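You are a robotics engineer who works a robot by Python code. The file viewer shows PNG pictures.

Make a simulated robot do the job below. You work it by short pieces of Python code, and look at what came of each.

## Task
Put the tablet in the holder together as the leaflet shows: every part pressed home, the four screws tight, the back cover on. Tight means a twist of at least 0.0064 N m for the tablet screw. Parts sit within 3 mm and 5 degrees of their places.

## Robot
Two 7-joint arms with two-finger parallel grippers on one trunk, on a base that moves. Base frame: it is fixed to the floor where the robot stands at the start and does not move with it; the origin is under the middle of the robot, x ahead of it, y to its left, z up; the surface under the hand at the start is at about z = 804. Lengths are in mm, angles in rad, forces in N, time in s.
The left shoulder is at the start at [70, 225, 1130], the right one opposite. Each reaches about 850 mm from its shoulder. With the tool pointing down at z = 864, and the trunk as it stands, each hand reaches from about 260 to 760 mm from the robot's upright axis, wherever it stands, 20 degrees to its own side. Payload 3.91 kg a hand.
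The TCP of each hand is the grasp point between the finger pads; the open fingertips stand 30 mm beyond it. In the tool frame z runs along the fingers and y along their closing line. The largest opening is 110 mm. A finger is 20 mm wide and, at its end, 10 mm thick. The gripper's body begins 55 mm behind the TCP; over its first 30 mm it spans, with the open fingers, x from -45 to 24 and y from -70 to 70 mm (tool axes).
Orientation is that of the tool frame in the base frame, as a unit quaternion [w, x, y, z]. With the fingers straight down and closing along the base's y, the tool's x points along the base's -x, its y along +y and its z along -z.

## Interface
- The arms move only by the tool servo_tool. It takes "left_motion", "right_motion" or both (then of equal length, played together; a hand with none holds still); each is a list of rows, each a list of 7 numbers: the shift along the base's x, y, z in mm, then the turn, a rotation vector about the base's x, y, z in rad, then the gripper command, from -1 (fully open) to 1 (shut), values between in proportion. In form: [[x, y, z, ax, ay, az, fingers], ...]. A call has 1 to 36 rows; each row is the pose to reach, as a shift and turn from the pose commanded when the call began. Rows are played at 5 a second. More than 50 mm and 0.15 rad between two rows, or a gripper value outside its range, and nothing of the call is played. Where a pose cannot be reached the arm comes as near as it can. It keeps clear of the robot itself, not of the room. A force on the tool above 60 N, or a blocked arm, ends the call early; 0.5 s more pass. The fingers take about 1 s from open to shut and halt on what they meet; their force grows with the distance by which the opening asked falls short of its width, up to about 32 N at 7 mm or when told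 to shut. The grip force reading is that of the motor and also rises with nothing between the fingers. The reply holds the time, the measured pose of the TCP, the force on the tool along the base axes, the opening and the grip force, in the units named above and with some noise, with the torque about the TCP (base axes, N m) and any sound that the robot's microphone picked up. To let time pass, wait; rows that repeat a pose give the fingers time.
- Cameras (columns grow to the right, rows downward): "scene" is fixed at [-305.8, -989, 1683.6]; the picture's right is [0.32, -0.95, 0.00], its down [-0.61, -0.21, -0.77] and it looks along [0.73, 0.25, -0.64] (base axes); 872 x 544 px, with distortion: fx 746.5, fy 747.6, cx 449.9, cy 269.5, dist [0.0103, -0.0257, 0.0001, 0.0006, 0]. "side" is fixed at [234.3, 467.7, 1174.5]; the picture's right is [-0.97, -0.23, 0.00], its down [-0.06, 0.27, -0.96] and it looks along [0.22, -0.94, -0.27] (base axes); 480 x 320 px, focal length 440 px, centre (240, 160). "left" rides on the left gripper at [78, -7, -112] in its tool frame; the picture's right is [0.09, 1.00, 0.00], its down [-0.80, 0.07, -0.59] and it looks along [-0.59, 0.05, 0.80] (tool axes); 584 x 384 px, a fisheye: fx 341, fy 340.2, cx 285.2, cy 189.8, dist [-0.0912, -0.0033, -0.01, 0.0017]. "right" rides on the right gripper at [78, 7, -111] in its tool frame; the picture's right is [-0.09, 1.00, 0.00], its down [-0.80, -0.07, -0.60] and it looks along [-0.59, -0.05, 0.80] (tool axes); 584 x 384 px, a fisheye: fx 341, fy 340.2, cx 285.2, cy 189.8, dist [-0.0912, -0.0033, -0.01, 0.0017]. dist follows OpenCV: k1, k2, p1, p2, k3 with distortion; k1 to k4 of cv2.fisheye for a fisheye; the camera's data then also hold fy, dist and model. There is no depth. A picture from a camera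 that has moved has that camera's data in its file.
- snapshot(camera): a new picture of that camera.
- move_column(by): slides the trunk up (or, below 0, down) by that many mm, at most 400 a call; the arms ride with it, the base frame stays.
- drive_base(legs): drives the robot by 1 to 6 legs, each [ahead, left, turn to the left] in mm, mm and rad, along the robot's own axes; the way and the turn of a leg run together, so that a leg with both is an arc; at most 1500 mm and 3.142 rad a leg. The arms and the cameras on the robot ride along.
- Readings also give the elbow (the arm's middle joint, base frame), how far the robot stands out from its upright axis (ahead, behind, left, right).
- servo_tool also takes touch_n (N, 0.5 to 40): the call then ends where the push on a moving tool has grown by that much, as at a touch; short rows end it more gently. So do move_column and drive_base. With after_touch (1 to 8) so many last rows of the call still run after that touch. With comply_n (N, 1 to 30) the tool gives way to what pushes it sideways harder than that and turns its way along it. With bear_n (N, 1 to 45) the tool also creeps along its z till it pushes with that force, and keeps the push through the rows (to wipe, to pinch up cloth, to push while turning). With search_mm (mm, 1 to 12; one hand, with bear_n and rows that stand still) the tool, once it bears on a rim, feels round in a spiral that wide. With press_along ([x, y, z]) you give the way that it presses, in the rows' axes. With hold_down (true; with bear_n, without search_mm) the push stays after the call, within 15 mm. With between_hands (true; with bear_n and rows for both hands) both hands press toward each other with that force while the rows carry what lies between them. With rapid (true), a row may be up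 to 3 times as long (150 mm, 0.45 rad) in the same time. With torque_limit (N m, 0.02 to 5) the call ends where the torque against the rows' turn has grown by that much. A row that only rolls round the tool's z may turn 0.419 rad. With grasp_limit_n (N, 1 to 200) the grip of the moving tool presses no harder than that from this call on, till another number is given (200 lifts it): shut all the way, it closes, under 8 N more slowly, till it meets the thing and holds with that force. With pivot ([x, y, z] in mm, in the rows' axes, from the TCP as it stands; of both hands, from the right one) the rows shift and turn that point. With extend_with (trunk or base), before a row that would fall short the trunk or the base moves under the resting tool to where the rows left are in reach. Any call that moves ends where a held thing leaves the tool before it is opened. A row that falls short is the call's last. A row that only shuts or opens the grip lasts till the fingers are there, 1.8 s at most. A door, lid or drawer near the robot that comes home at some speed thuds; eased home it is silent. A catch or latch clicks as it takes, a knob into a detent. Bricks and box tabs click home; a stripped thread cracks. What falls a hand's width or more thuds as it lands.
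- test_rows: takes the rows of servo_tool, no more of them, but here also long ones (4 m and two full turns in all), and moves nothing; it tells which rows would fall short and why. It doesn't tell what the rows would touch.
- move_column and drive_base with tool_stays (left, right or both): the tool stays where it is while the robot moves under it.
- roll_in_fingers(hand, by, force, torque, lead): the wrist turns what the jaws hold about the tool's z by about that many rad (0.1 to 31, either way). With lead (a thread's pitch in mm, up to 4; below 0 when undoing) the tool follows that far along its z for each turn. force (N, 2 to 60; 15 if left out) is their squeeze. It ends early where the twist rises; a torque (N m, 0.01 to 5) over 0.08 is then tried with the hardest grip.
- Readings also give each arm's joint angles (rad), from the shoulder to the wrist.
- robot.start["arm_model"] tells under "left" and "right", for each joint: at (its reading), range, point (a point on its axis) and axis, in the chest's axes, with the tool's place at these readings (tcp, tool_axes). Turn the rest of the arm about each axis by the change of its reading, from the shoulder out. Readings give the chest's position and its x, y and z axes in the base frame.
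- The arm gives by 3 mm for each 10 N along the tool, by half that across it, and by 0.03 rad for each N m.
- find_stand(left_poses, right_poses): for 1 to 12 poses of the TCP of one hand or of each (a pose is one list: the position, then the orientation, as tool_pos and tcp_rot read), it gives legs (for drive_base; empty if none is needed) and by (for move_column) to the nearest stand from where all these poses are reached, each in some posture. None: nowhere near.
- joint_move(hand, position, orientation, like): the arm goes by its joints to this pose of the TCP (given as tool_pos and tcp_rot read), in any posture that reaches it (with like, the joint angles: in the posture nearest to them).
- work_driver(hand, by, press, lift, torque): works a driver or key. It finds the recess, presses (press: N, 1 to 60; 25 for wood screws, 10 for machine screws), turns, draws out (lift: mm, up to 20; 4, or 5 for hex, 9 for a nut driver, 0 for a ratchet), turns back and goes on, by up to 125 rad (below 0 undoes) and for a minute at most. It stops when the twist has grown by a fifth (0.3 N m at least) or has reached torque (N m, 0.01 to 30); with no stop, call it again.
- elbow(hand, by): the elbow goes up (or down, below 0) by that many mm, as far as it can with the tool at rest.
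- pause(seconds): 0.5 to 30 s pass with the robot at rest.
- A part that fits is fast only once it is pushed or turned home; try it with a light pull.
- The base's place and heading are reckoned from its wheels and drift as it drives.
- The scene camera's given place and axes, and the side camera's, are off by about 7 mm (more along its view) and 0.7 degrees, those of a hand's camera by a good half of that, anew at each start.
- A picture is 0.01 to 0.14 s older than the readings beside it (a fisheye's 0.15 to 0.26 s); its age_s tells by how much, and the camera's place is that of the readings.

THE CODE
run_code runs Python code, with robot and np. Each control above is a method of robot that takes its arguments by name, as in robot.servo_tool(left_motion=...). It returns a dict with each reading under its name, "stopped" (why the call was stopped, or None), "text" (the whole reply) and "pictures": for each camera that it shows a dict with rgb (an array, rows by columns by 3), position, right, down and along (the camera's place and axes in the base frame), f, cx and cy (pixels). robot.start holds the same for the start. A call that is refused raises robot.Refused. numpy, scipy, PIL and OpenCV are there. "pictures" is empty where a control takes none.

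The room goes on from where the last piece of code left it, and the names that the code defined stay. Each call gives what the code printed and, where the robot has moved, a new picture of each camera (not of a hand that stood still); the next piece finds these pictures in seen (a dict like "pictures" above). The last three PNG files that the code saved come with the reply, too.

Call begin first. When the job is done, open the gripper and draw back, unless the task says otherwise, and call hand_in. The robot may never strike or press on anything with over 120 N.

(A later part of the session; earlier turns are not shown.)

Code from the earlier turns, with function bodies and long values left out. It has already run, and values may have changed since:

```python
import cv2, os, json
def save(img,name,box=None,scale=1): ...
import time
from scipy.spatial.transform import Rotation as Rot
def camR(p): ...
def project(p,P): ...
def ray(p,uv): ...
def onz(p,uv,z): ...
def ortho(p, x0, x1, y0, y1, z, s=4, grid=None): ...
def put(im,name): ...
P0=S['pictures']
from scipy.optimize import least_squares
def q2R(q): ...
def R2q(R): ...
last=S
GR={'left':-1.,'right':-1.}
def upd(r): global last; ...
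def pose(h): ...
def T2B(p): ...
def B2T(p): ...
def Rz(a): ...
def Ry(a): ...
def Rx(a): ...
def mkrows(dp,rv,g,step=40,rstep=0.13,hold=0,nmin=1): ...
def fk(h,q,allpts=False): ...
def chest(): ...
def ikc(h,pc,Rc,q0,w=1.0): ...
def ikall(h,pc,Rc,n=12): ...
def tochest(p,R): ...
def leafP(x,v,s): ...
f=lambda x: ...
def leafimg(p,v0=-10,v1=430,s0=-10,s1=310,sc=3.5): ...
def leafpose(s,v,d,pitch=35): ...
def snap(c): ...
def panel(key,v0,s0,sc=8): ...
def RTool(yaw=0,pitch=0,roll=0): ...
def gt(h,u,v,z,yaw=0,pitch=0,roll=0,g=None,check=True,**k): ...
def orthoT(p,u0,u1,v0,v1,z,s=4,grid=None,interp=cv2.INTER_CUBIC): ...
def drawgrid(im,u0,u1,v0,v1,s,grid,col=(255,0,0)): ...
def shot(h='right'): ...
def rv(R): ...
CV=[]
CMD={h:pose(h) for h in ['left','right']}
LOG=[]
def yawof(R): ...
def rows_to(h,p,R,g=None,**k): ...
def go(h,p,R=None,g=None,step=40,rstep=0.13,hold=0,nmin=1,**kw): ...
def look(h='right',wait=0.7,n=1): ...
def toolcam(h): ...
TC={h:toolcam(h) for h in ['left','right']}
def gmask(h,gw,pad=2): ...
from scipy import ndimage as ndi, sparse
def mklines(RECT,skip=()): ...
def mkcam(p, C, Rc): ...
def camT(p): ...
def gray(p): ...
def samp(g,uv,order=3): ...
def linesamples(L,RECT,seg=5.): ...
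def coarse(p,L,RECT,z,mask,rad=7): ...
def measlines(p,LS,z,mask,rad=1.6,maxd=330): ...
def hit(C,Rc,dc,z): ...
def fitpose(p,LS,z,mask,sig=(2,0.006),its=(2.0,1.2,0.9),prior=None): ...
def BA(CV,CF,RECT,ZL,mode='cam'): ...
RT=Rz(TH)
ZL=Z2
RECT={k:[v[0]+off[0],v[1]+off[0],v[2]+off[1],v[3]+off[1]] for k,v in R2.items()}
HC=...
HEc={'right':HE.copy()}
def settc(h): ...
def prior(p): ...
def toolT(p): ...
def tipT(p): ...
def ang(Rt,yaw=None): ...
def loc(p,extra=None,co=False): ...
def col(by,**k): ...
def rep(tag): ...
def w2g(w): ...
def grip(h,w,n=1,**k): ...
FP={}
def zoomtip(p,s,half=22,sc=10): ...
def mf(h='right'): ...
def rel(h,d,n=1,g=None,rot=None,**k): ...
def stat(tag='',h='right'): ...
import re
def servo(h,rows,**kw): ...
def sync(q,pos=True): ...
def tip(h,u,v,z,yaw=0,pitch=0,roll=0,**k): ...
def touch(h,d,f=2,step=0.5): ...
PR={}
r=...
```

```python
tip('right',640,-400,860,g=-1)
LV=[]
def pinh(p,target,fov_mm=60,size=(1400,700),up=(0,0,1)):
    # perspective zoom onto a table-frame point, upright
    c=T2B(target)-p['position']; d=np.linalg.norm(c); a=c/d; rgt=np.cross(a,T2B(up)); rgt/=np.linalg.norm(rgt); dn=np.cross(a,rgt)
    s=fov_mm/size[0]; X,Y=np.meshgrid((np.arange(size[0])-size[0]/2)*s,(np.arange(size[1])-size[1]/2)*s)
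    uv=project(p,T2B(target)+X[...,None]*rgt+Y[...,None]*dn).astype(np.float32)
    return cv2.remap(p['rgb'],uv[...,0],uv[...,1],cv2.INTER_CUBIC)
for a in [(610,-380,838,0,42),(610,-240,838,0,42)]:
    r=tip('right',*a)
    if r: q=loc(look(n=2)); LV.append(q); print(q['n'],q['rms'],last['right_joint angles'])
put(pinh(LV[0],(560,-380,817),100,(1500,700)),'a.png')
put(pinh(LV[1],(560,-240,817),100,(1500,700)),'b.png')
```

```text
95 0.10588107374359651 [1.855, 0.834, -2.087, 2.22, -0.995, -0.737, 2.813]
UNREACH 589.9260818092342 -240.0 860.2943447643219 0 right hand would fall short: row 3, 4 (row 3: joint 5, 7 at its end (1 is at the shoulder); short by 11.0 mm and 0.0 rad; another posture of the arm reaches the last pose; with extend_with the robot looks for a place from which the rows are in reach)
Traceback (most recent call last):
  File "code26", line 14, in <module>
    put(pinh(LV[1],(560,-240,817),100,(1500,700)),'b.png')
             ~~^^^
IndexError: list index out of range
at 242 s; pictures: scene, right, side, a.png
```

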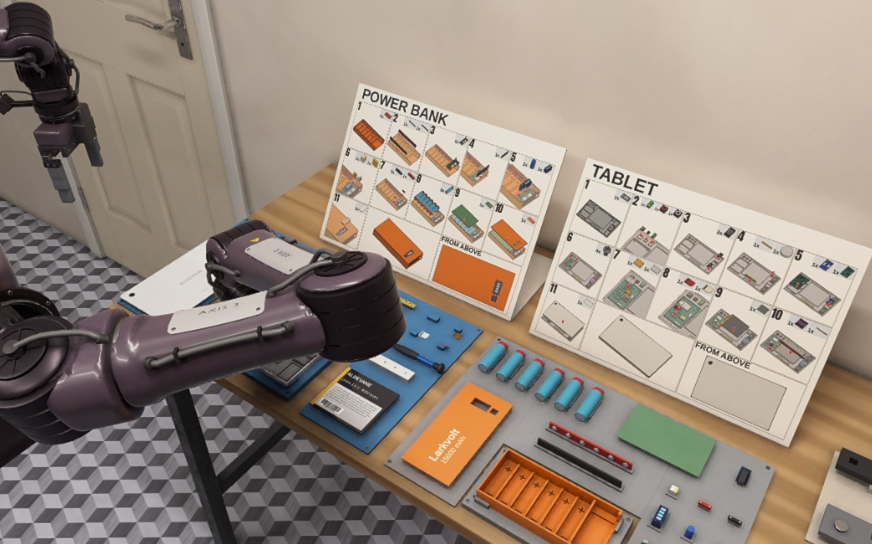

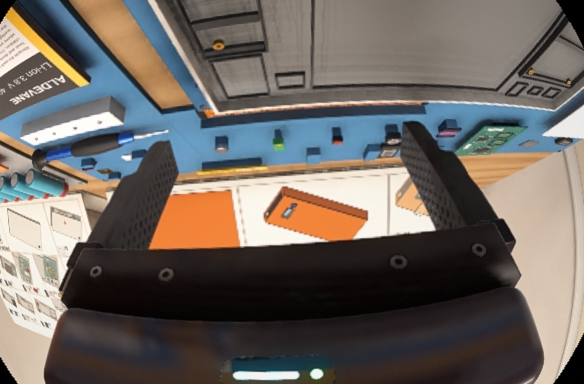

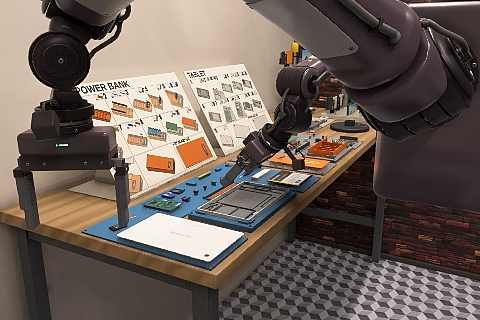

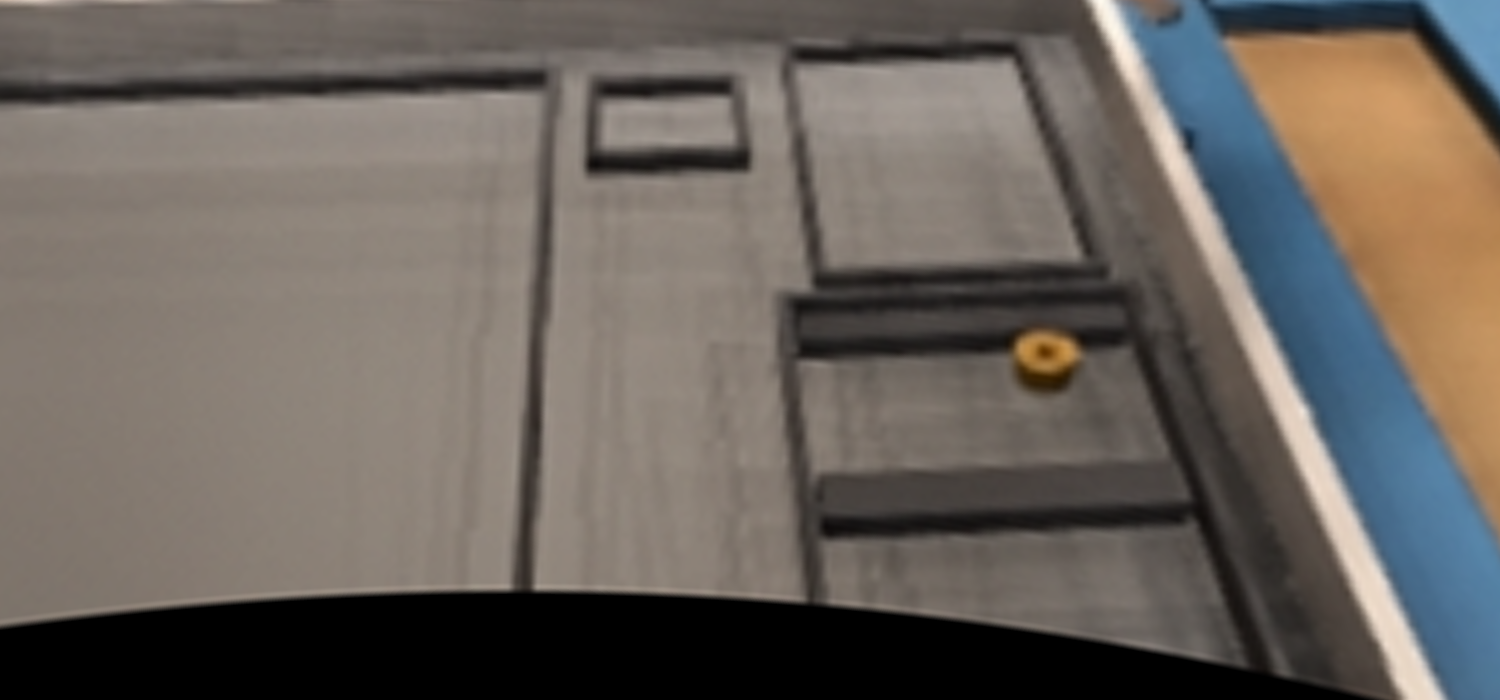

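```python
LV2=[]
tip('right',680,-380,860,0,35)
for a in [(700,-535,840,0,38),(700,-400,840,0,38),(700,-290,840,0,38)]:
    r=tip('right',*a)
    if r: q=prior(look(n=2)); LV2.append(q)
put(pinh(LV2[0],(690,-525,808),130,(1500,650)),'a.png')
put(pinh(LV2[1],(680,-390,808),130,(1500,750)),'b.png')
put(pinh(LV2[2],(680,-275,808),130,(1500,750)),'c.png')
```

```text
at 250 s; pictures: scene, right, side, a.png, b.png, c.png
```

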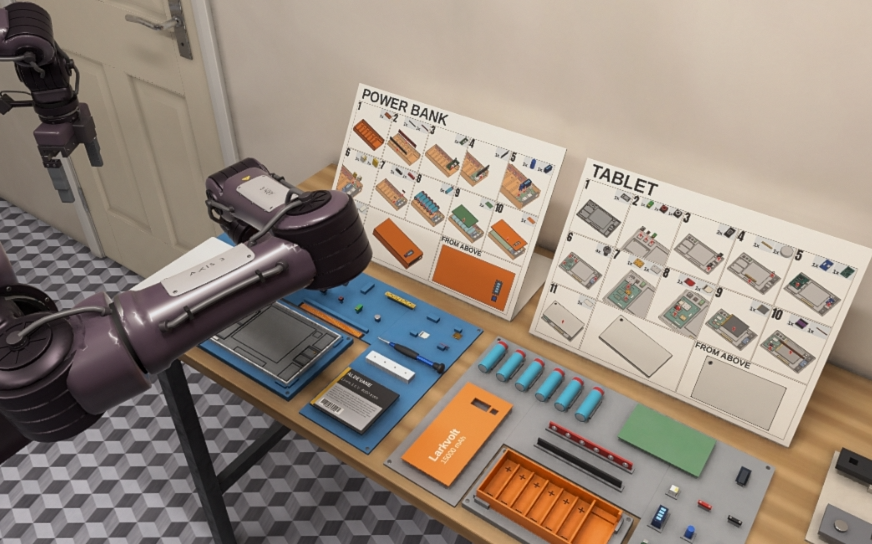

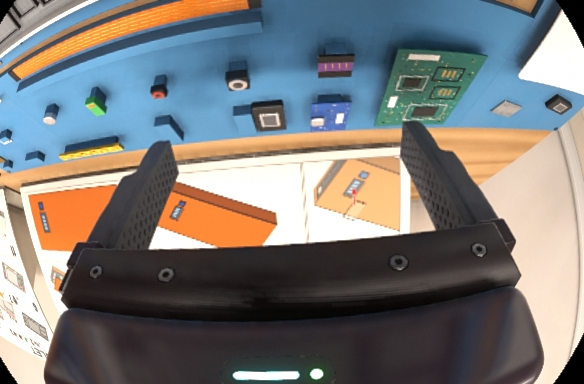

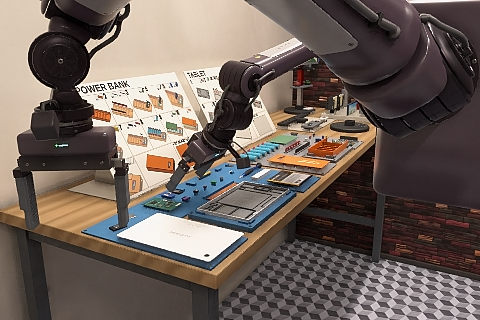

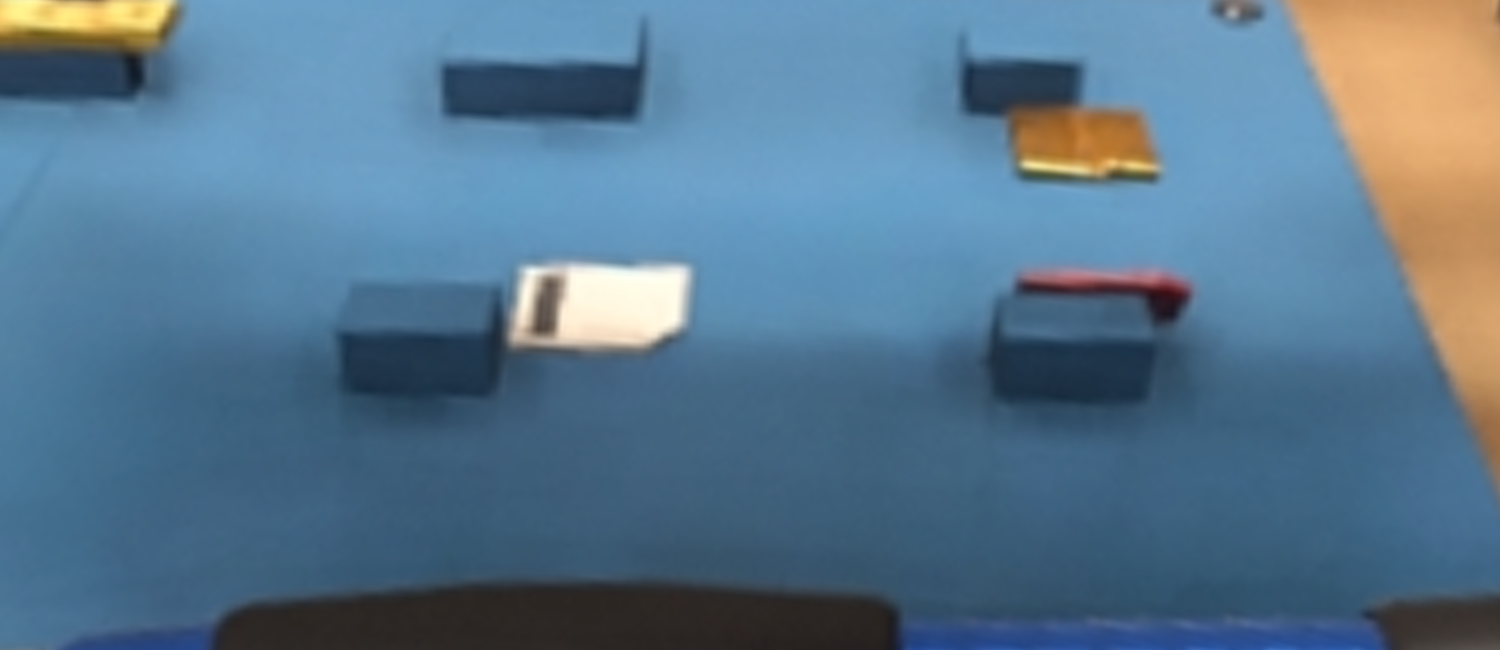

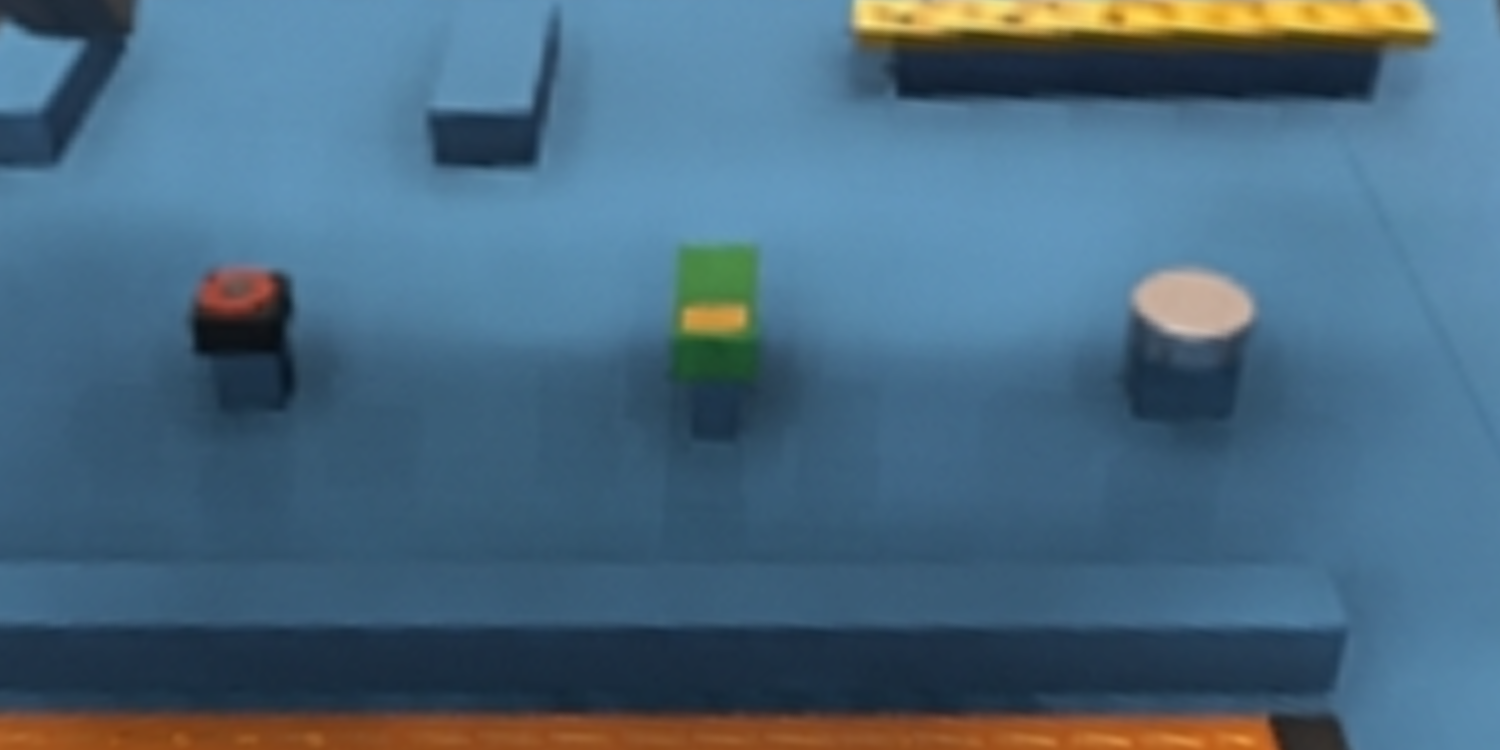

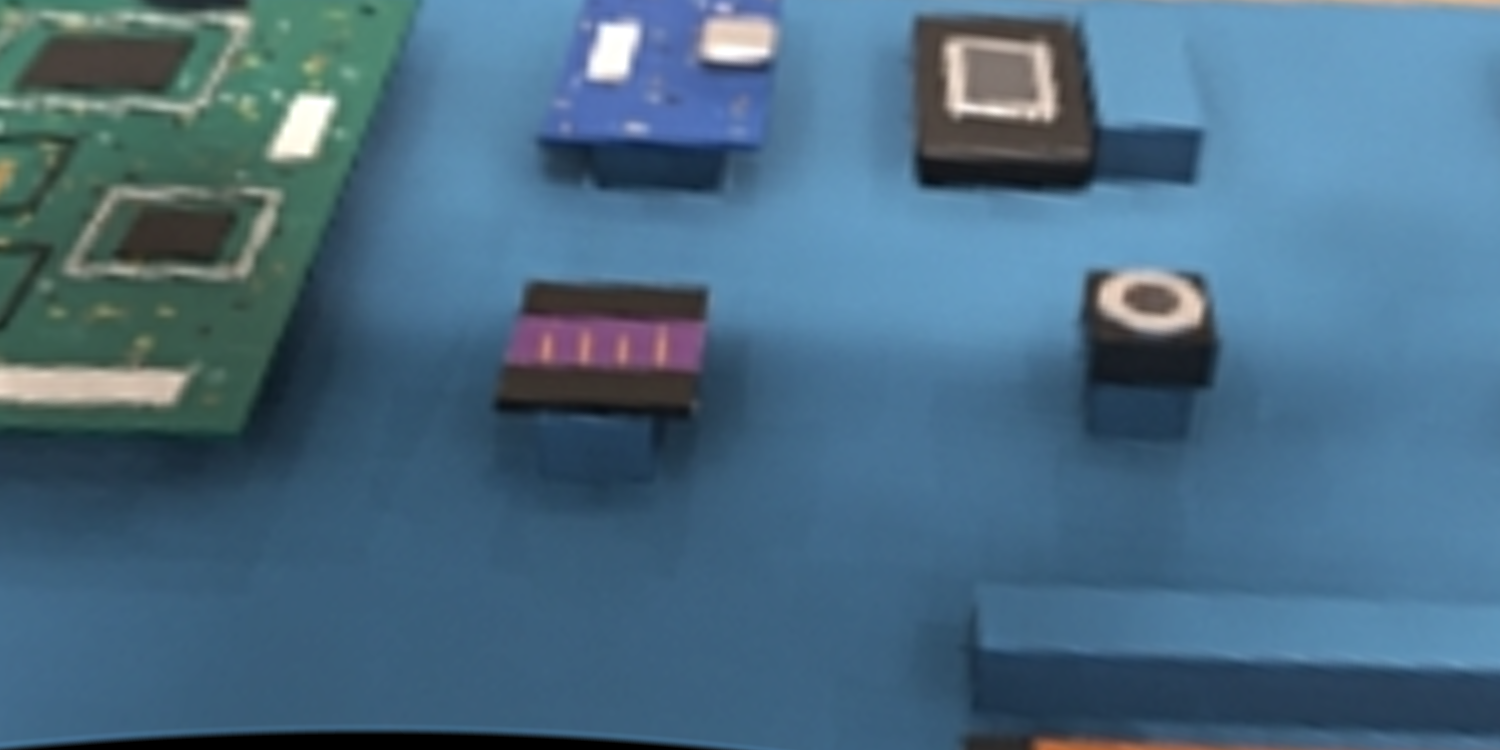

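```python
DZ=1.85
HC['right'][0]=HC['right'][0]+[0,-0.3,DZ]; settc('right')
HEc['right'][:3]+=HC['right'][1]@np.array([0,-0.3,DZ])
ZL-=DZ; ZF=814.9
for p in CV: p.setdefault('cmd',None)
CQ=[loc(p) for p in CV]
print([round(q['rms'],2) for q in CQ])
print('low view',tipT(loc(LV[0]))-tipT(prior(dict(LV[0]))) )
def mosaic(views,u0,u1,v0,v1,z,s=6,maxd=230):
    us=u1-(np.arange(int(round((u1-u0)*s)))+.5)/s; vs=v1-(np.arange(int(round((v1-v0)*s)))+.5)/s
    U,V=np.meshgrid(us,vs,indexing='ij'); Pw=np.stack([U,V,np.full_like(U,z)],-1)@RT.T
    acc=np.zeros(U.shape+(3,)); W=np.zeros(U.shape)
    for p in views:
        uv=project(p,Pw).astype(np.float32); m=cv2.remap(gmask(p['hand'],p['gw']),uv[...,0],uv[...,1],cv2.INTER_NEAREST).astype(float)
        d=np.linalg.norm(Pw-p['position'],axis=2); w=m*(160/d)**6
        acc+=w[...,None]*cv2.remap(p['rgb'],uv[...,0],uv[...,1],cv2.INTER_CUBIC); W+=w
    return np.clip(acc/np.maximum(W,1e-9)[...,None],0,255).astype(np.uint8)
im=mosaic(CQ,465,625,-430,-185,ZF+6)
put(drawgrid(im,465,625,-430,-185,6,10),'a.png')
g=im.mean(2)
for nm,pr,c0_,sg in [('u',g[:,400:1100].mean(1),625,-1),('v',g[250:750].mean(0),-185,-1)]:
    d=np.gradient(ndi.gaussian_filter1d(pr,1.5)); idx=[i for i in range(1,len(d)-1) if abs(d[i])>4 and abs(d[i])>=abs(d[i-1]) and abs(d[i])>abs(d[i+1])]
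    print(nm,[(round(c0_-(i+.5)/6,2),round(d[i],1)) for i in idx])
for k,v in RECT.items(): print(k,round((v[0]+v[1])/2,2),round((v[2]+v[3])/2,2))
```

```text
[0.06, 0.09, 0.12, 0.08, 0.05, 0.06, 0.12, 0.1, 0.1, 0.11, 0.12, 0.17, 0.06, 0.07, 0.08, 0.09, 0.05, 0.06, 0.15, 0.07, 0.05, 0.08, 0.14, 0.06, 0.04]
low view [ 0.7   1.16 -1.01]
u [(605.75, np.float64(15.3)), (603.75, np.float64(-13.1)), (504.42, np.float64(4.2)), (484.75, np.float64(-5.9)), (482.75, np.float64(16.0)), (480.75, np.float64(-14.4))]
v [(-201.92, np.float64(14.1)), (-203.92, np.float64(-15.0)), (-410.08, np.float64(16.2)), (-412.08, np.float64(-16.4))]
bat 551.31 -315.03
cam1 590.27 -217.08
cam2 591.25 -234.09
green 593.26 -250.07
motor 589.31 -375.04
spkA 583.32 -395.03
spkB 503.31 -394.99
ant 491.29 -321.0
main 534.34 -233.8
usb 542.19 -394.22
at 250 s; pictures: a.png
```

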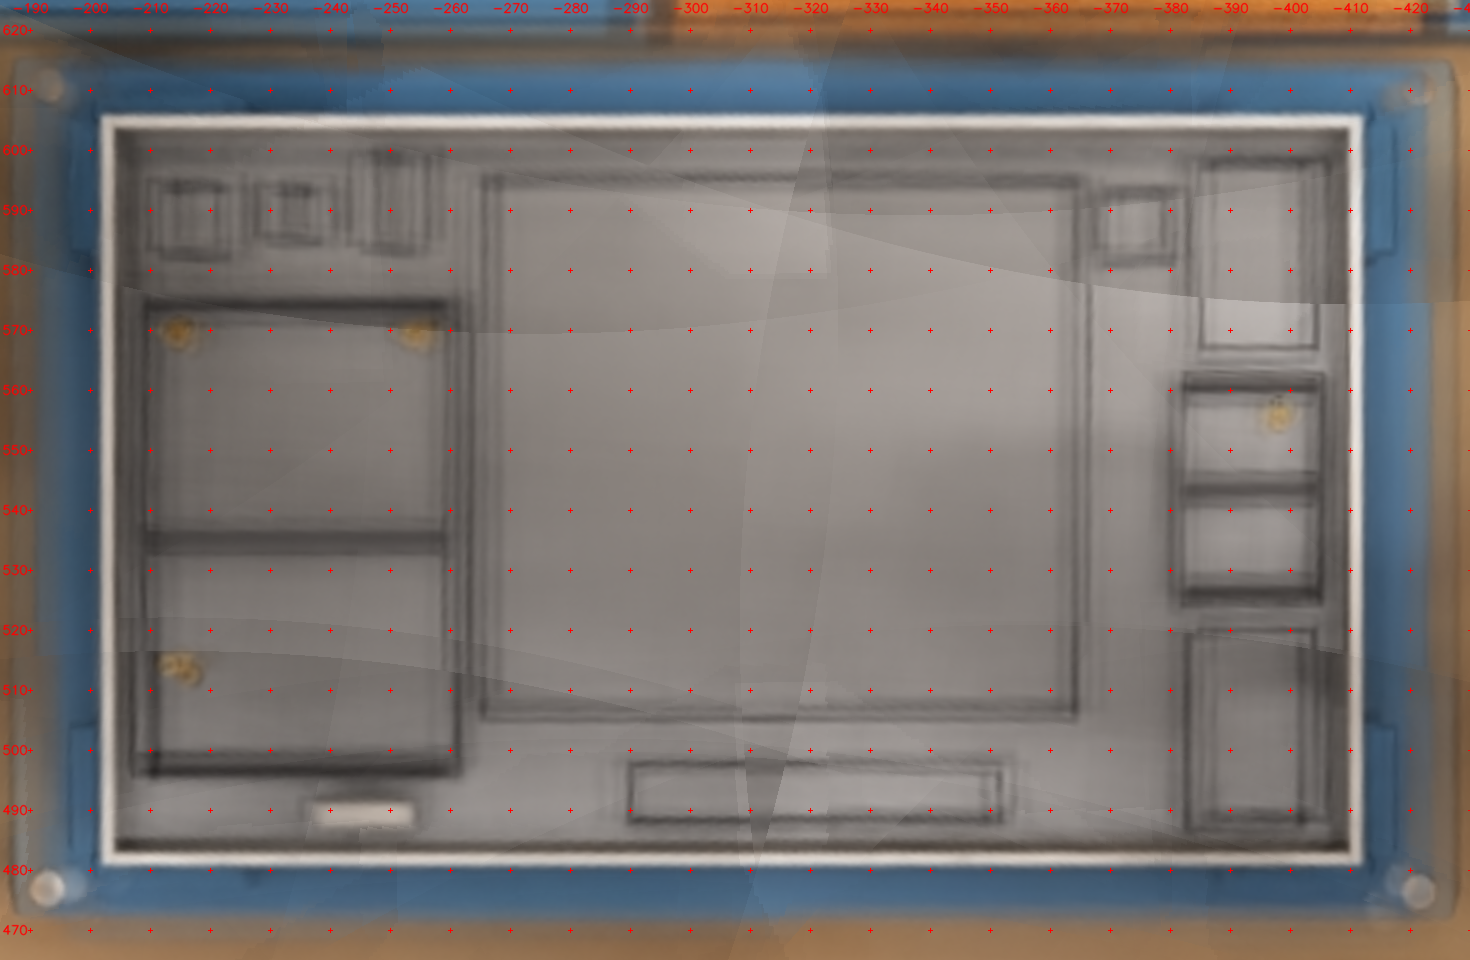

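```python
FC=np.array([543.27,-307.03])
POS={'bat':(8,-8),'cam1':(47,90),'cam2':(48,73),'green':(50,57),'motor':(46,-68),'spkA':(40,-88),'spkB':(-40,-88),'ant':(-52,-14)}
POS={k:FC+v for k,v in POS.items()}
def boxc(c,Rb,dim):
    # c = centre of the bottom face
    Lx,W,H=dim
    return np.array([[sx*Lx/2,sy*W/2,z] for z in (0,H) for sx,sy in [(1,1),(1,-1),(-1,-1),(-1,1)]])@Rb.T+c
EDG=[(0,1),(1,2),(2,3),(3,0),(4,5),(5,6),(6,7),(7,4),(0,4),(1,5),(2,6),(3,7)]
def projT(p,P): return project(p,np.asarray(P)@RT.T)
def siledges(p,V):
    uv=projT(p,V); hl=cv2.convexHull(uv.astype(np.float32),returnPoints=False).ravel()
    hs={frozenset((hl[i],hl[(i+1)%len(hl)])) for i in range(len(hl))}
    return [e for e in EDG[:8] if frozenset(e) in hs]
def prep(p):
    if '_f' not in p: p['_f']=[ndi.spline_filter(p['rgb'][...,c].astype(np.float32)) for c in range(3)]
    return p['_f']
def edgemeas(p,A,B,rad=2.5,seg=3.,trim=0.8,mask=None,thr=6,pr=projT):
    ln=np.linalg.norm(B-A); ns=max(2,int((ln-2*trim)/seg)); w=(ln-2*trim)/ns
    f=(trim+(np.arange(ns)+.5)*w)/ln; ff=f[:,None]+np.linspace(-.4,.4,5)[None]*w/ln
    uv=pr(p,A+ff[...,None]*(B-A)); tg=uv[:,-1]-uv[:,0]; tg/=np.linalg.norm(tg,axis=1,keepdims=True); nr=np.c_[-tg[:,1],tg[:,0]]
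    t=np.arange(-rad-1,rad+1.01,.125); G=uv[:,None]+t[None,:,None,None]*nr[:,None,None,:]
    pf=np.stack([samp(c,G).mean(2) for c in prep(p)],-1)
    gr=np.linalg.norm(pf[:,12:]-pf[:,:-12],axis=2); tt=t[6:-6]
    i=gr.argmax(1); ok=(i>0)&(i<len(tt)-1); i=np.clip(i,1,len(tt)-2); n=np.arange(ns)
    y0,y1,y2=gr[n,i-1],gr[n,i],gr[n,i+1]; o=tt[i]+.0625*(y0-y2)/np.minimum(y0-2*y1+y2,-1e-9); ok&=y1>thr
    m=uv[:,2]+o[:,None]*nr; ok&=(m[:,1]>2)&(m[:,0]>2)&(m[:,0]<582)
    if mask is not None: ok&=samp(mask,m,0)>0
    return f[ok],m[ok],nr[ok],y1[ok]
def fitmodel(views,model,x0,free,edges=None,rads=(4,2.5,1.5),masks=None,pri=None,thr=6,pr=projT,seg=3.):
    x=np.array(x0,float); free=list(free); x00=x.copy()
    for rad in rads:
        V=model(x); ms=[]
        for k,p in enumerate(views):
            mk=masks[k] if masks is not None else gmask(p['hand'],p['gw'],0)
            for e in (siledges(p,V) if edges is None else edges):
                ms.append((p,e)+edgemeas(p,V[e[0]],V[e[1]],rad,seg=seg,mask=mk,thr=thr,pr=pr))
        def f(y):
            xx=x.copy(); xx[free]=y; V=model(xx); out=[(y-x00[free])/(pri if pri is not None else 10.)*0.3]
            for p,e,fr,m,nr,w in ms:
                if len(fr): out.append(((pr(p,V[e[0]]+fr[:,None]*(V[e[1]]-V[e[0]]))-m)*nr).sum(1)*np.minimum(1,w/25))
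            return np.concatenate(out)
        o=least_squares(f,x[free],loss='soft_l1',f_scale=0.3); x[free]=o.x
    return x,float(np.sqrt(np.mean(o.fun[len(free):]**2))),len(o.fun)-len(free)
def boxmodel(x): return boxc(np.array([x[0],x[1],x[2]]),Rz(np.radians(x[3])),x[4:7])
def ovl(p,Vs,half=None,size=450,edges=None,pr=projT,gam=0.8,ctr=None):
    if not isinstance(Vs,list): Vs=[Vs]
    uv=pr(p,Vs[0]); c=uv.mean(0) if ctr is None else ctr
    if half is None: half=np.abs(uv-c).max()+10
    sc=size/(2*half); X,Y=np.meshgrid((np.arange(size)-size/2)/sc,(np.arange(size)-size/2)/sc)
    im=cv2.remap(p['rgb'],(c[0]-X).astype(np.float32),(c[1]-Y).astype(np.float32),cv2.INTER_CUBIC)  # turned by 180 deg
    im=((im/255.)**gam*255).astype(np.uint8)
    for V,col_ in zip(Vs,[(255,0,0),(0,255,0),(255,255,0),(255,0,255)]*5):
        for e in (edges or (EDG if len(V)==8 else [(i,(i+1)%len(V)) for i in range(len(V))])):
            ts=np.linspace(0,1,max(3,int(np.linalg.norm(np.diff(pr(p,V[list(e)]),axis=0))*sc/14)))
            for w in (c-pr(p,V[e[0]]+ts[:,None]*(V[e[1]]-V[e[0]])))*sc+size/2: cv2.circle(im,(int(w[0]),int(w[1])),1,col_,-1)
    return im
tip('right',660,-340,850,0,0)
V0=[]
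for a in [(635,-350,845,0),(670,-350,850,90),(680,-350,835,180)]:
    tip('right',*a); q=loc(look(n=2)); V0.append(q); print(q['n'],q['rms'],tipT(q),ang(toolT(q)[1]))
ZM=804.5
ims=[]
for nm,x0 in {'cam1':[679,-307,ZM+6,0,10,10,5],'cam2':[679,-348,ZM+6,0,7,7,3.5],'green':[678,-389,ZM+6,0,14,7,4]}.items():
    ims.append(np.hstack([ovl(q,boxmodel(x0),25,400) for q in V0]))
put(np.vstack(ims),'a.png')
```

```text
79 0.056847785035163266 [ 634.21 -349.16  845.64] [ 0.33 -0.19  0.31]
122 0.04605067144534587 [ 670.84 -348.33  851.3 ] [90.07 -0.47  0.03]
0 9 [ 679.81 -350.52  834.65] [180.05  -0.09  -0.58]
at 260 s; pictures: scene, right, side, a.png
```

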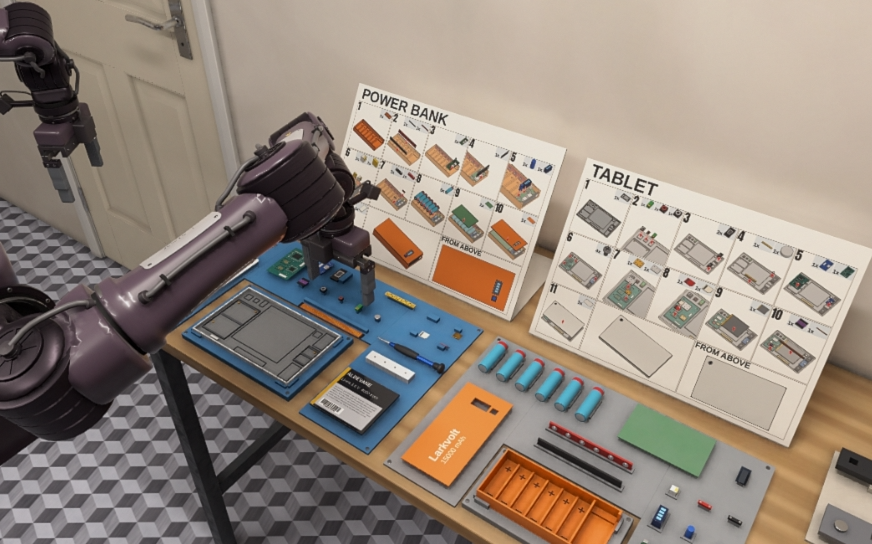

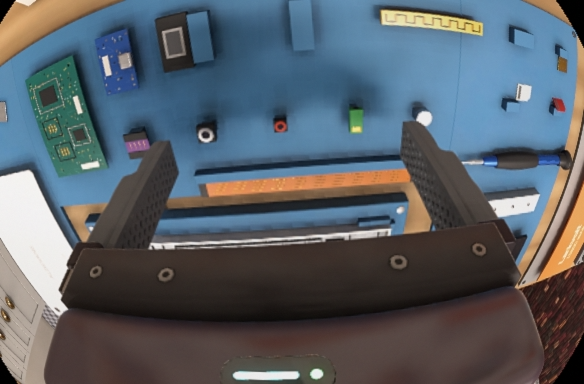

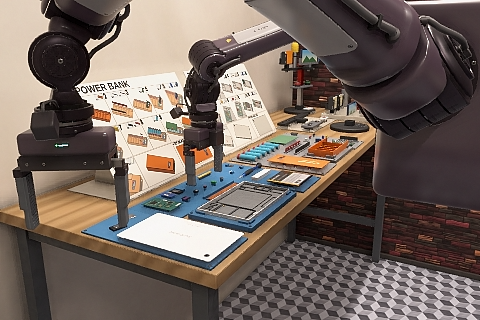

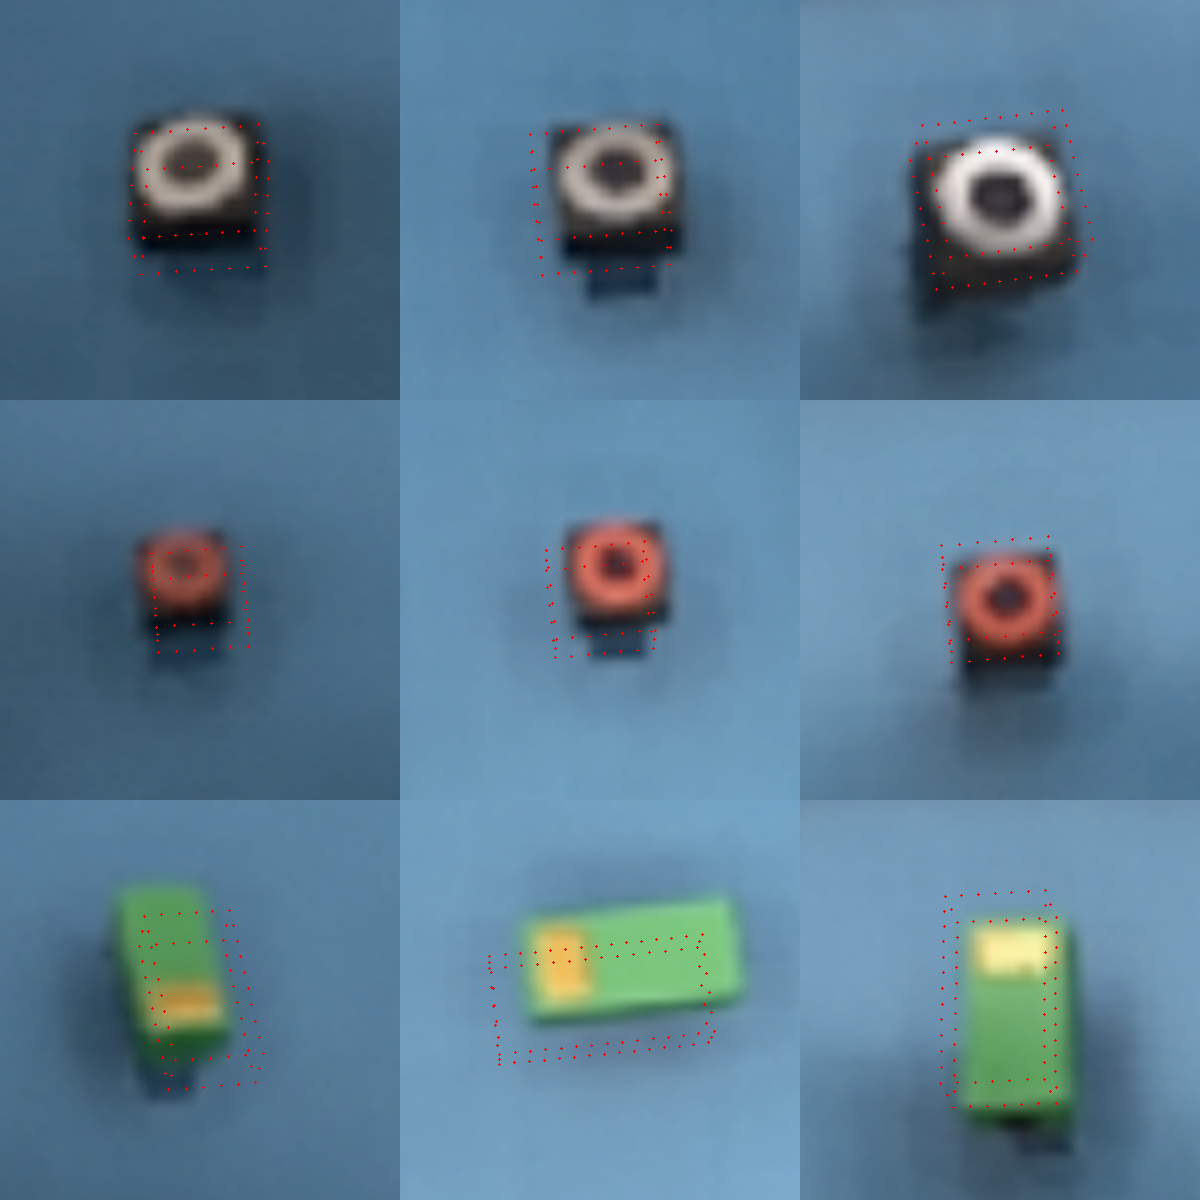

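```python
PARTS={}
ims=[]
for nm,x0 in {'cam1':[680.3,-306.3,ZM+6,0,10,10,4.3],'cam2':[680.6,-346.7,ZM+6,0,7,7,3.2],'green':[680.4,-387,ZM+6,0,14,7,4]}.items():
    x,e,n=fitmodel(V0[:2],boxmodel,x0,[0,1,2,3,6],rads=(2.5,2,1.5)); print(nm,x,e,n); PARTS[nm]=x
    q=prior(LV2[2] if nm=='cam1' else LV2[1]); q=dict(LV2[2] if nm=='cam1' else LV2[1])
    x2,e,n=fitmodel([q],boxmodel,x+[0,0,DZ,0,0,0,0],[0,1,6],rads=(3,2,1.5)); print('  low',x2,e,n)
    ims.append(np.hstack([ovl(q_,boxmodel(x),22,400) for q_ in V0[:2]]+[ovl(q,boxmodel(x2),25,400)]))
put(np.vstack(ims),'a.png')
```

```text
cam1 [ 679.5  -307.07  812.24   -6.14   10.     10.      3.24] 0.4122147868874262 15
  low [ 677.34 -307.92  814.09   -6.14   10.     10.      4.25] 0.40067696509670464 7
cam2 [ 679.98 -346.62  814.87   -5.54    7.      7.      1.25] 0.21592564507083084 14
  low [ 680.62 -347.01  816.72   -5.54    7.      7.     -0.65] 0.7491269164646803 7
green [ 680.25 -386.76  815.94   -0.29   14.      7.     -0.8 ] 0.4295024574989979 24
  low [ 678.46 -387.21  817.79   -0.29   14.      7.      0.77] 0.28015854285948594 10
at 260 s; pictures: a.png
```

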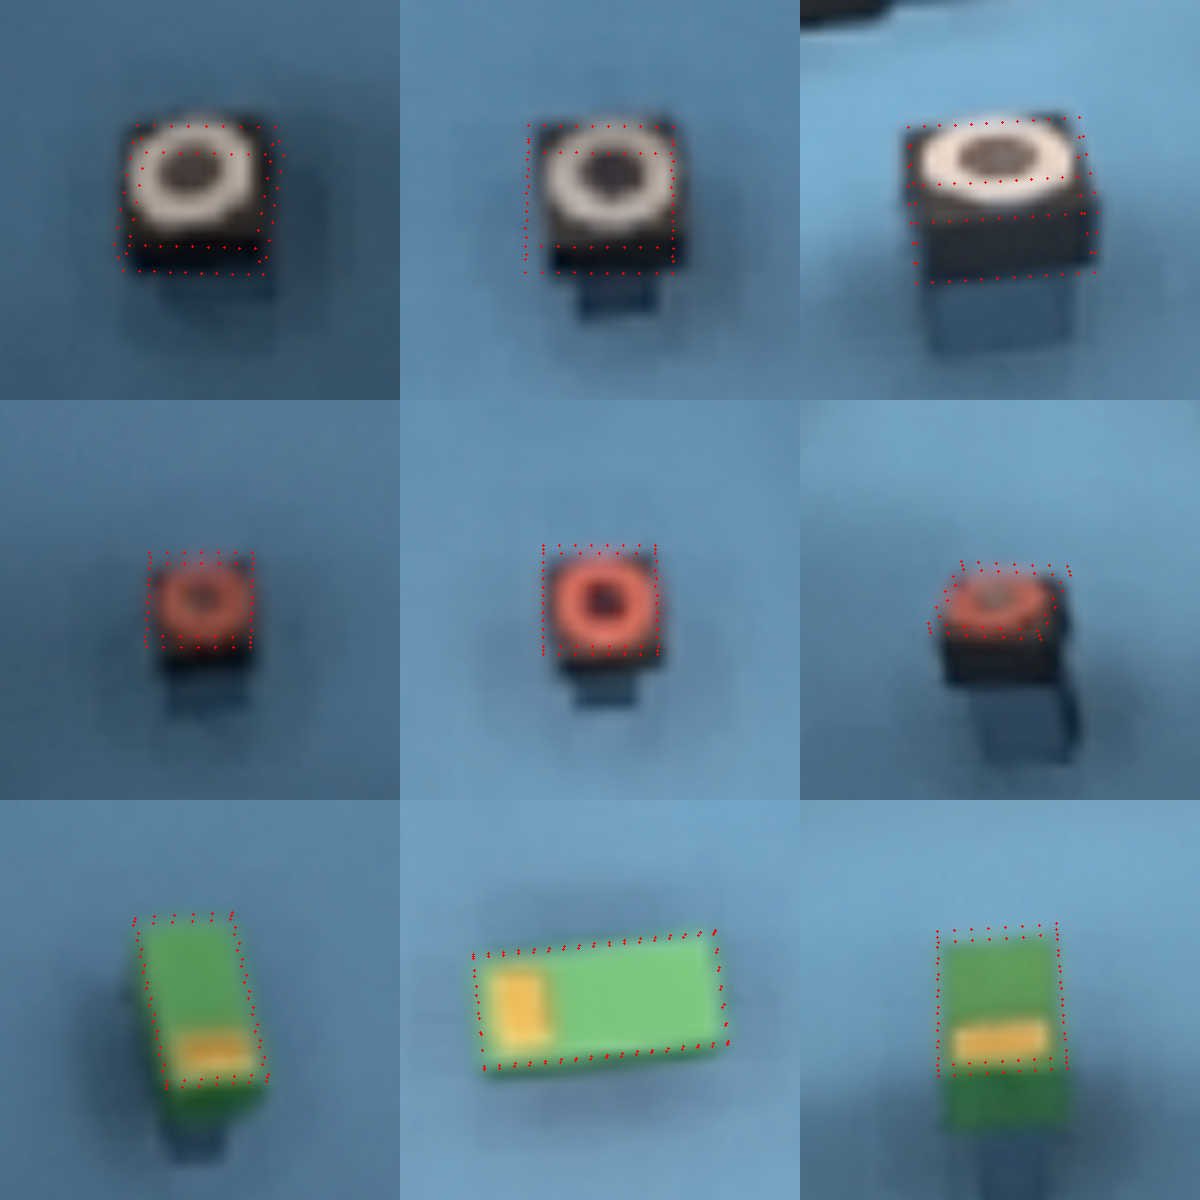

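```python
from scipy.spatial import ConvexHull
def rect(a,b,c=(0,0)): return np.array([[a/2,b/2],[-a/2,b/2],[-a/2,-b/2],[a/2,-b/2]])+c
def circ(d,c=(0,0),n=16):
    t=np.arange(n)*2*np.pi/n; return np.c_[np.cos(t),np.sin(t)]*d/2/np.sqrt(np.sinc(2/n))+c
def place(prs,c,R):
    # prisms (poly,z0,z1) -> world prisms (bottom verts, top verts)
    return [(np.c_[P,np.full(len(P),z0)]@R.T+c,np.c_[P,np.full(len(P),z1)]@R.T+c) for P,z0,z1 in prs]
SSN=3; PSF={'right':0.55,'left':1.0}
_RC={}
def camrays(h):
    if h not in _RC:
        Y,X=np.mgrid[:384*SSN,:584*SSN]; uv=np.stack([(X+.5)/SSN-.5,(Y+.5)/SSN-.5],-1)
        p=P0[h]; x=(uv[...,0]-p['cx'])/p['f']; y=(uv[...,1]-p['cy'])/p['fy']; rd=np.hypot(x,y); k=p['dist']
        th=np.linspace(0,1.4,3000); td=th*(1+k[0]*th**2+k[1]*th**4+k[2]*th**6+k[3]*th**8); n=td.argmax()
        t=np.interp(rd,td[:n],th[:n]); s=np.sin(t)/np.maximum(rd,1e-9)
        _RC[h]=np.stack([x*s,y*s,np.cos(t)],-1).astype(np.float32)
    return _RC[h]
def cover(D,Vc):
    n=np.cross(Vc,np.roll(Vc,-1,0)); n/=np.maximum(np.linalg.norm(n,axis=1,keepdims=True),1e-12)
    if (n@Vc.mean(0)).sum()<0: n=-n
    return np.clip((D@(n.T*341*SSN).astype(np.float32)).min(-1)+.5,0,1)
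def layers(pw,C,Rc,vis=None):
    out=[]; vv=[]
    for k,(B,T) in enumerate(pw):
        Bc=(B-C)@Rc.T; Tc=(T-C)@Rc.T; v=[]
        if np.linalg.norm(T[0]-B[0])>0.05:
            A=np.r_[Bc,Tc]; hl=ConvexHull(A[:,:2]/A[:,2:]).vertices; out.append(A[hl])
            if len(B)==4:
                sc=[]
                for i in range(4):
                    j=(i+1)%4; nrm=np.cross(B[j]-B[i],T[i]-B[i]); nrm/=np.linalg.norm(nrm); sc.append(nrm@(C-B[i])/np.linalg.norm(C-B[i]))
                o=np.argsort(sc)[::-1]; v=([o[1]] if sc[o[1]]>0.08 else []) if vis is None else vis[k]
                for i in v: j=(i+1)%4; out.append(np.array([Bc[i],Bc[j],Tc[j],Tc[i]]))
        out.append(Tc); vv.append(v)
    return out,vv
def basis(h,win,lay):
    x0,y0,x1,y1=win; D=camrays(h)[y0*SSN:y1*SSN,x0*SSN:x1*SSN]; rem=np.ones(D.shape[:2],np.float32); W=[]
    for Vc in lay[::-1]:
        c=cover(D,Vc); W.append(c*rem); rem=rem*(1-c)
    W.append(rem); W=np.stack(W[::-1],-1)
    W=W.reshape(y1-y0,SSN,x1-x0,SSN,-1).mean((1,3))
    return ndi.gaussian_filter(W,(PSF[h],PSF[h],0),mode='nearest')
def rfit(views,model,x0,free,pri=None,masks=None,margin=4,frame='world',show=None,nit=12,band=None,bgdeg=2):
    x=np.array(x0,float); free=list(free); pri=np.broadcast_to(np.array(5. if pri is None else pri,float),(len(free),)); x00=x.copy()
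    for outer in range(2):
        dat=[]
        for k,p in enumerate(views):
            h=p['hand']; C,Rc=camT(p) if frame=='world' else HC[h]
            lay,vis=layers(model(x),C,Rc); cam=dict(P0[h],position=np.zeros(3),right=[1,0,0],down=[0,1,0],along=[0,0,1])
            uv=project(cam,np.concatenate(lay)); lo=np.floor(uv.min(0)-margin-3).astype(int); hi=np.ceil(uv.max(0)+margin+4).astype(int)
            win=(max(lo[0],0),max(lo[1],0),min(hi[0],584),min(hi[1],384)); sl=np.s_[win[1]:win[3],win[0]:win[2]]
            W=basis(h,win,lay); reg=ndi.binary_dilation(W[...,0]<.5,iterations=margin)
            if band: reg&=ndi.binary_dilation(W.max(-1)<.8,iterations=band)
            m=(masks[k] if masks is not None else gmask(h,p['gw'],0))[sl]>0; reg&=m
            Y,X=np.mgrid[:W.shape[0],:W.shape[1]]; X=X/X.max()-.5; Y=Y/Y.max()-.5
            pol=np.stack([X,Y,X*X,X*Y,Y*Y][:2 if bgdeg==1 else 5],-1)[reg]
            dat.append(dict(h=h,C=C,Rc=Rc,vis=vis,win=win,reg=reg,pol=pol,I=p['rgb'][sl].astype(float)[reg],w=np.ones(reg.sum()),sl=sl,p=p))
        def res(x,keep=False):
            out=[]; pw=model(x)
            for d in dat:
                W=basis(d['h'],d['win'],layers(pw,d['C'],d['Rc'],d['vis'])[0])[d['reg']]
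                A=np.c_[W,W[:,:1]*d['pol']]; Aw=A*d['w'][:,None]
                mu=d['I'].mean(0); co=np.linalg.solve(Aw.T@Aw+0.02*np.eye(A.shape[1]),Aw.T@((d['I']-mu)*d['w'][:,None]))
                r=A@co+mu-d['I']
                if keep: d['r']=r
                out.append((r*d['w'][:,None]).ravel())
            return np.concatenate(out)
        for it in range(nit):
            res(x,True)
            if it>=2 or outer:
                for d in dat:
                    e=np.linalg.norm(d['r'],axis=1); s=max(np.percentile(e,70),3)*2; d['w']=1/np.sqrt(1+(e/s)**2)
            r=res(x); J=np.stack([(res(x+np.eye(len(x))[i]*.04)-r)/.04 for i in free],1); s2=(r**2).mean()*8
            Hh=J.T@J/s2+np.diag(1/pri**2); st=-np.linalg.solve(Hh,J.T@r/s2+(x-x00)[free]/pri**2); st=np.clip(st,-.8,.8); x[free]+=st
            if np.abs(st).max()<0.015 and (it>2 or outer): break
    res(x,True); sd=np.sqrt(np.diag(np.linalg.inv(Hh)))
    if show is not None:
        for d in dat:
            a=d['p']['rgb'][d['sl']].copy(); b=a.copy(); b[~d['reg']]=(b[~d['reg']]*.5+[0,0,60]); b[d['reg']]=np.clip(d['I']+d['r'],0,255)
            show.append(np.vstack([a[::-1,::-1],b[::-1,::-1]]))
    return x,sd,float(np.sqrt(np.mean(np.concatenate([d['r'] for d in dat])**2)))
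def sheet(ims,name='a.png',hgt=560,maxw=1600,gam=.8):
    ims=[cv2.resize(i,(max(1,int(i.shape[1]*hgt/i.shape[0])),hgt),interpolation=cv2.INTER_CUBIC) for i in ims]
    rows=[[]]
    for i in ims:
        if rows[-1] and sum(j.shape[1]+4 for j in rows[-1])+i.shape[1]>maxw: rows.append([])
        rows[-1].append(np.pad(i,((0,0),(0,4),(0,0))))
    rows=[np.hstack(r) for r in rows]; w=max(r.shape[1] for r in rows)
    put(((np.vstack([np.pad(r,((0,4),(0,w-r.shape[1]),(0,0))) for r in rows])/255.)**gam*255).astype(np.uint8),name)
def camshape(a,h,ring,lens,rh): return [(rect(a,a),0,h),(circ(ring),h,h+rh),(circ(lens),h+rh,h+rh)]
# x: u,v,z,yaw,h,ring,lens,ringh, riser a,b,du,dv, riser h
def mcam(a): return lambda x: place([(rect(x[8],x[9],x[10:12]),-x[12],0)],x[:3],np.eye(3))+place(camshape(a,*x[4:8]),x[:3],Rz(np.radians(x[3])))
sh=[]; t0=time.time()
for nm,a,x0 in [('cam1',10,[680.3,-306.5,811,0,4.3,9,4.5,.3,8,6,0,0,6]),('cam2',7,[680.5,-346.7,811,0,3.2,6.4,2.6,.3,5,5,0,-.5,6])]:
    x,sd,e=rfit(V0[:2],mcam(a),x0,range(13),pri=[3,3,3,5,1,1,1,.3,2,2,1,1,1],show=sh); print(nm,x,sd,e,time.time()-t0); PARTS[nm]=x
mg=lambda x: place([(rect(x[8],x[9],x[10:12]),-x[12],0)],x[:3],np.eye(3))+place([(rect(14,7),0,x[4]),(rect(x[5],x[6],(x[7],0)),x[4],x[4])],x[:3],Rz(np.radians(x[3])))
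x,sd,e=rfit(V0[:2],mg,[680.3,-386.8,811,0,4,3,5.5,-4.5,11,4,0,0,6],range(13),pri=[3,3,3,5,1,1,1,1,2,2,1,1,1],show=sh); print(x,sd,e); PARTS['green']=x
sheet(sh,hgt=500)
```

```text
cam1 [ 680.33 -306.74  811.54   -1.68    3.92    8.63    4.49    0.86    5.79    8.15    0.12    0.15    7.61] [0.01 0.01 0.07 0.24 0.08 0.03 0.04 0.04 0.1  0.24 0.05 0.13 0.26] 6.777827181087313 12.151339054107666
cam2 [ 680.28 -346.7   811.64   -0.92    2.85    6.23    2.7     0.91    4.05    5.76    0.12    0.09    7.5 ] [0.01 0.02 0.08 0.26 0.09 0.05 0.05 0.06 0.08 0.14 0.04 0.07 0.17] 5.116593102942827 21.58456540107727
[ 680.15 -386.74  811.54    0.23    3.85    3.41    5.01   -4.49   13.43    4.38   -0.18    0.58    5.65] [0.03 0.01 0.12 0.16 0.12 0.05 0.06 0.03 0.41 0.14 0.18 0.08 0.25] 6.22955805927107
at 260 s; pictures: a.png
```

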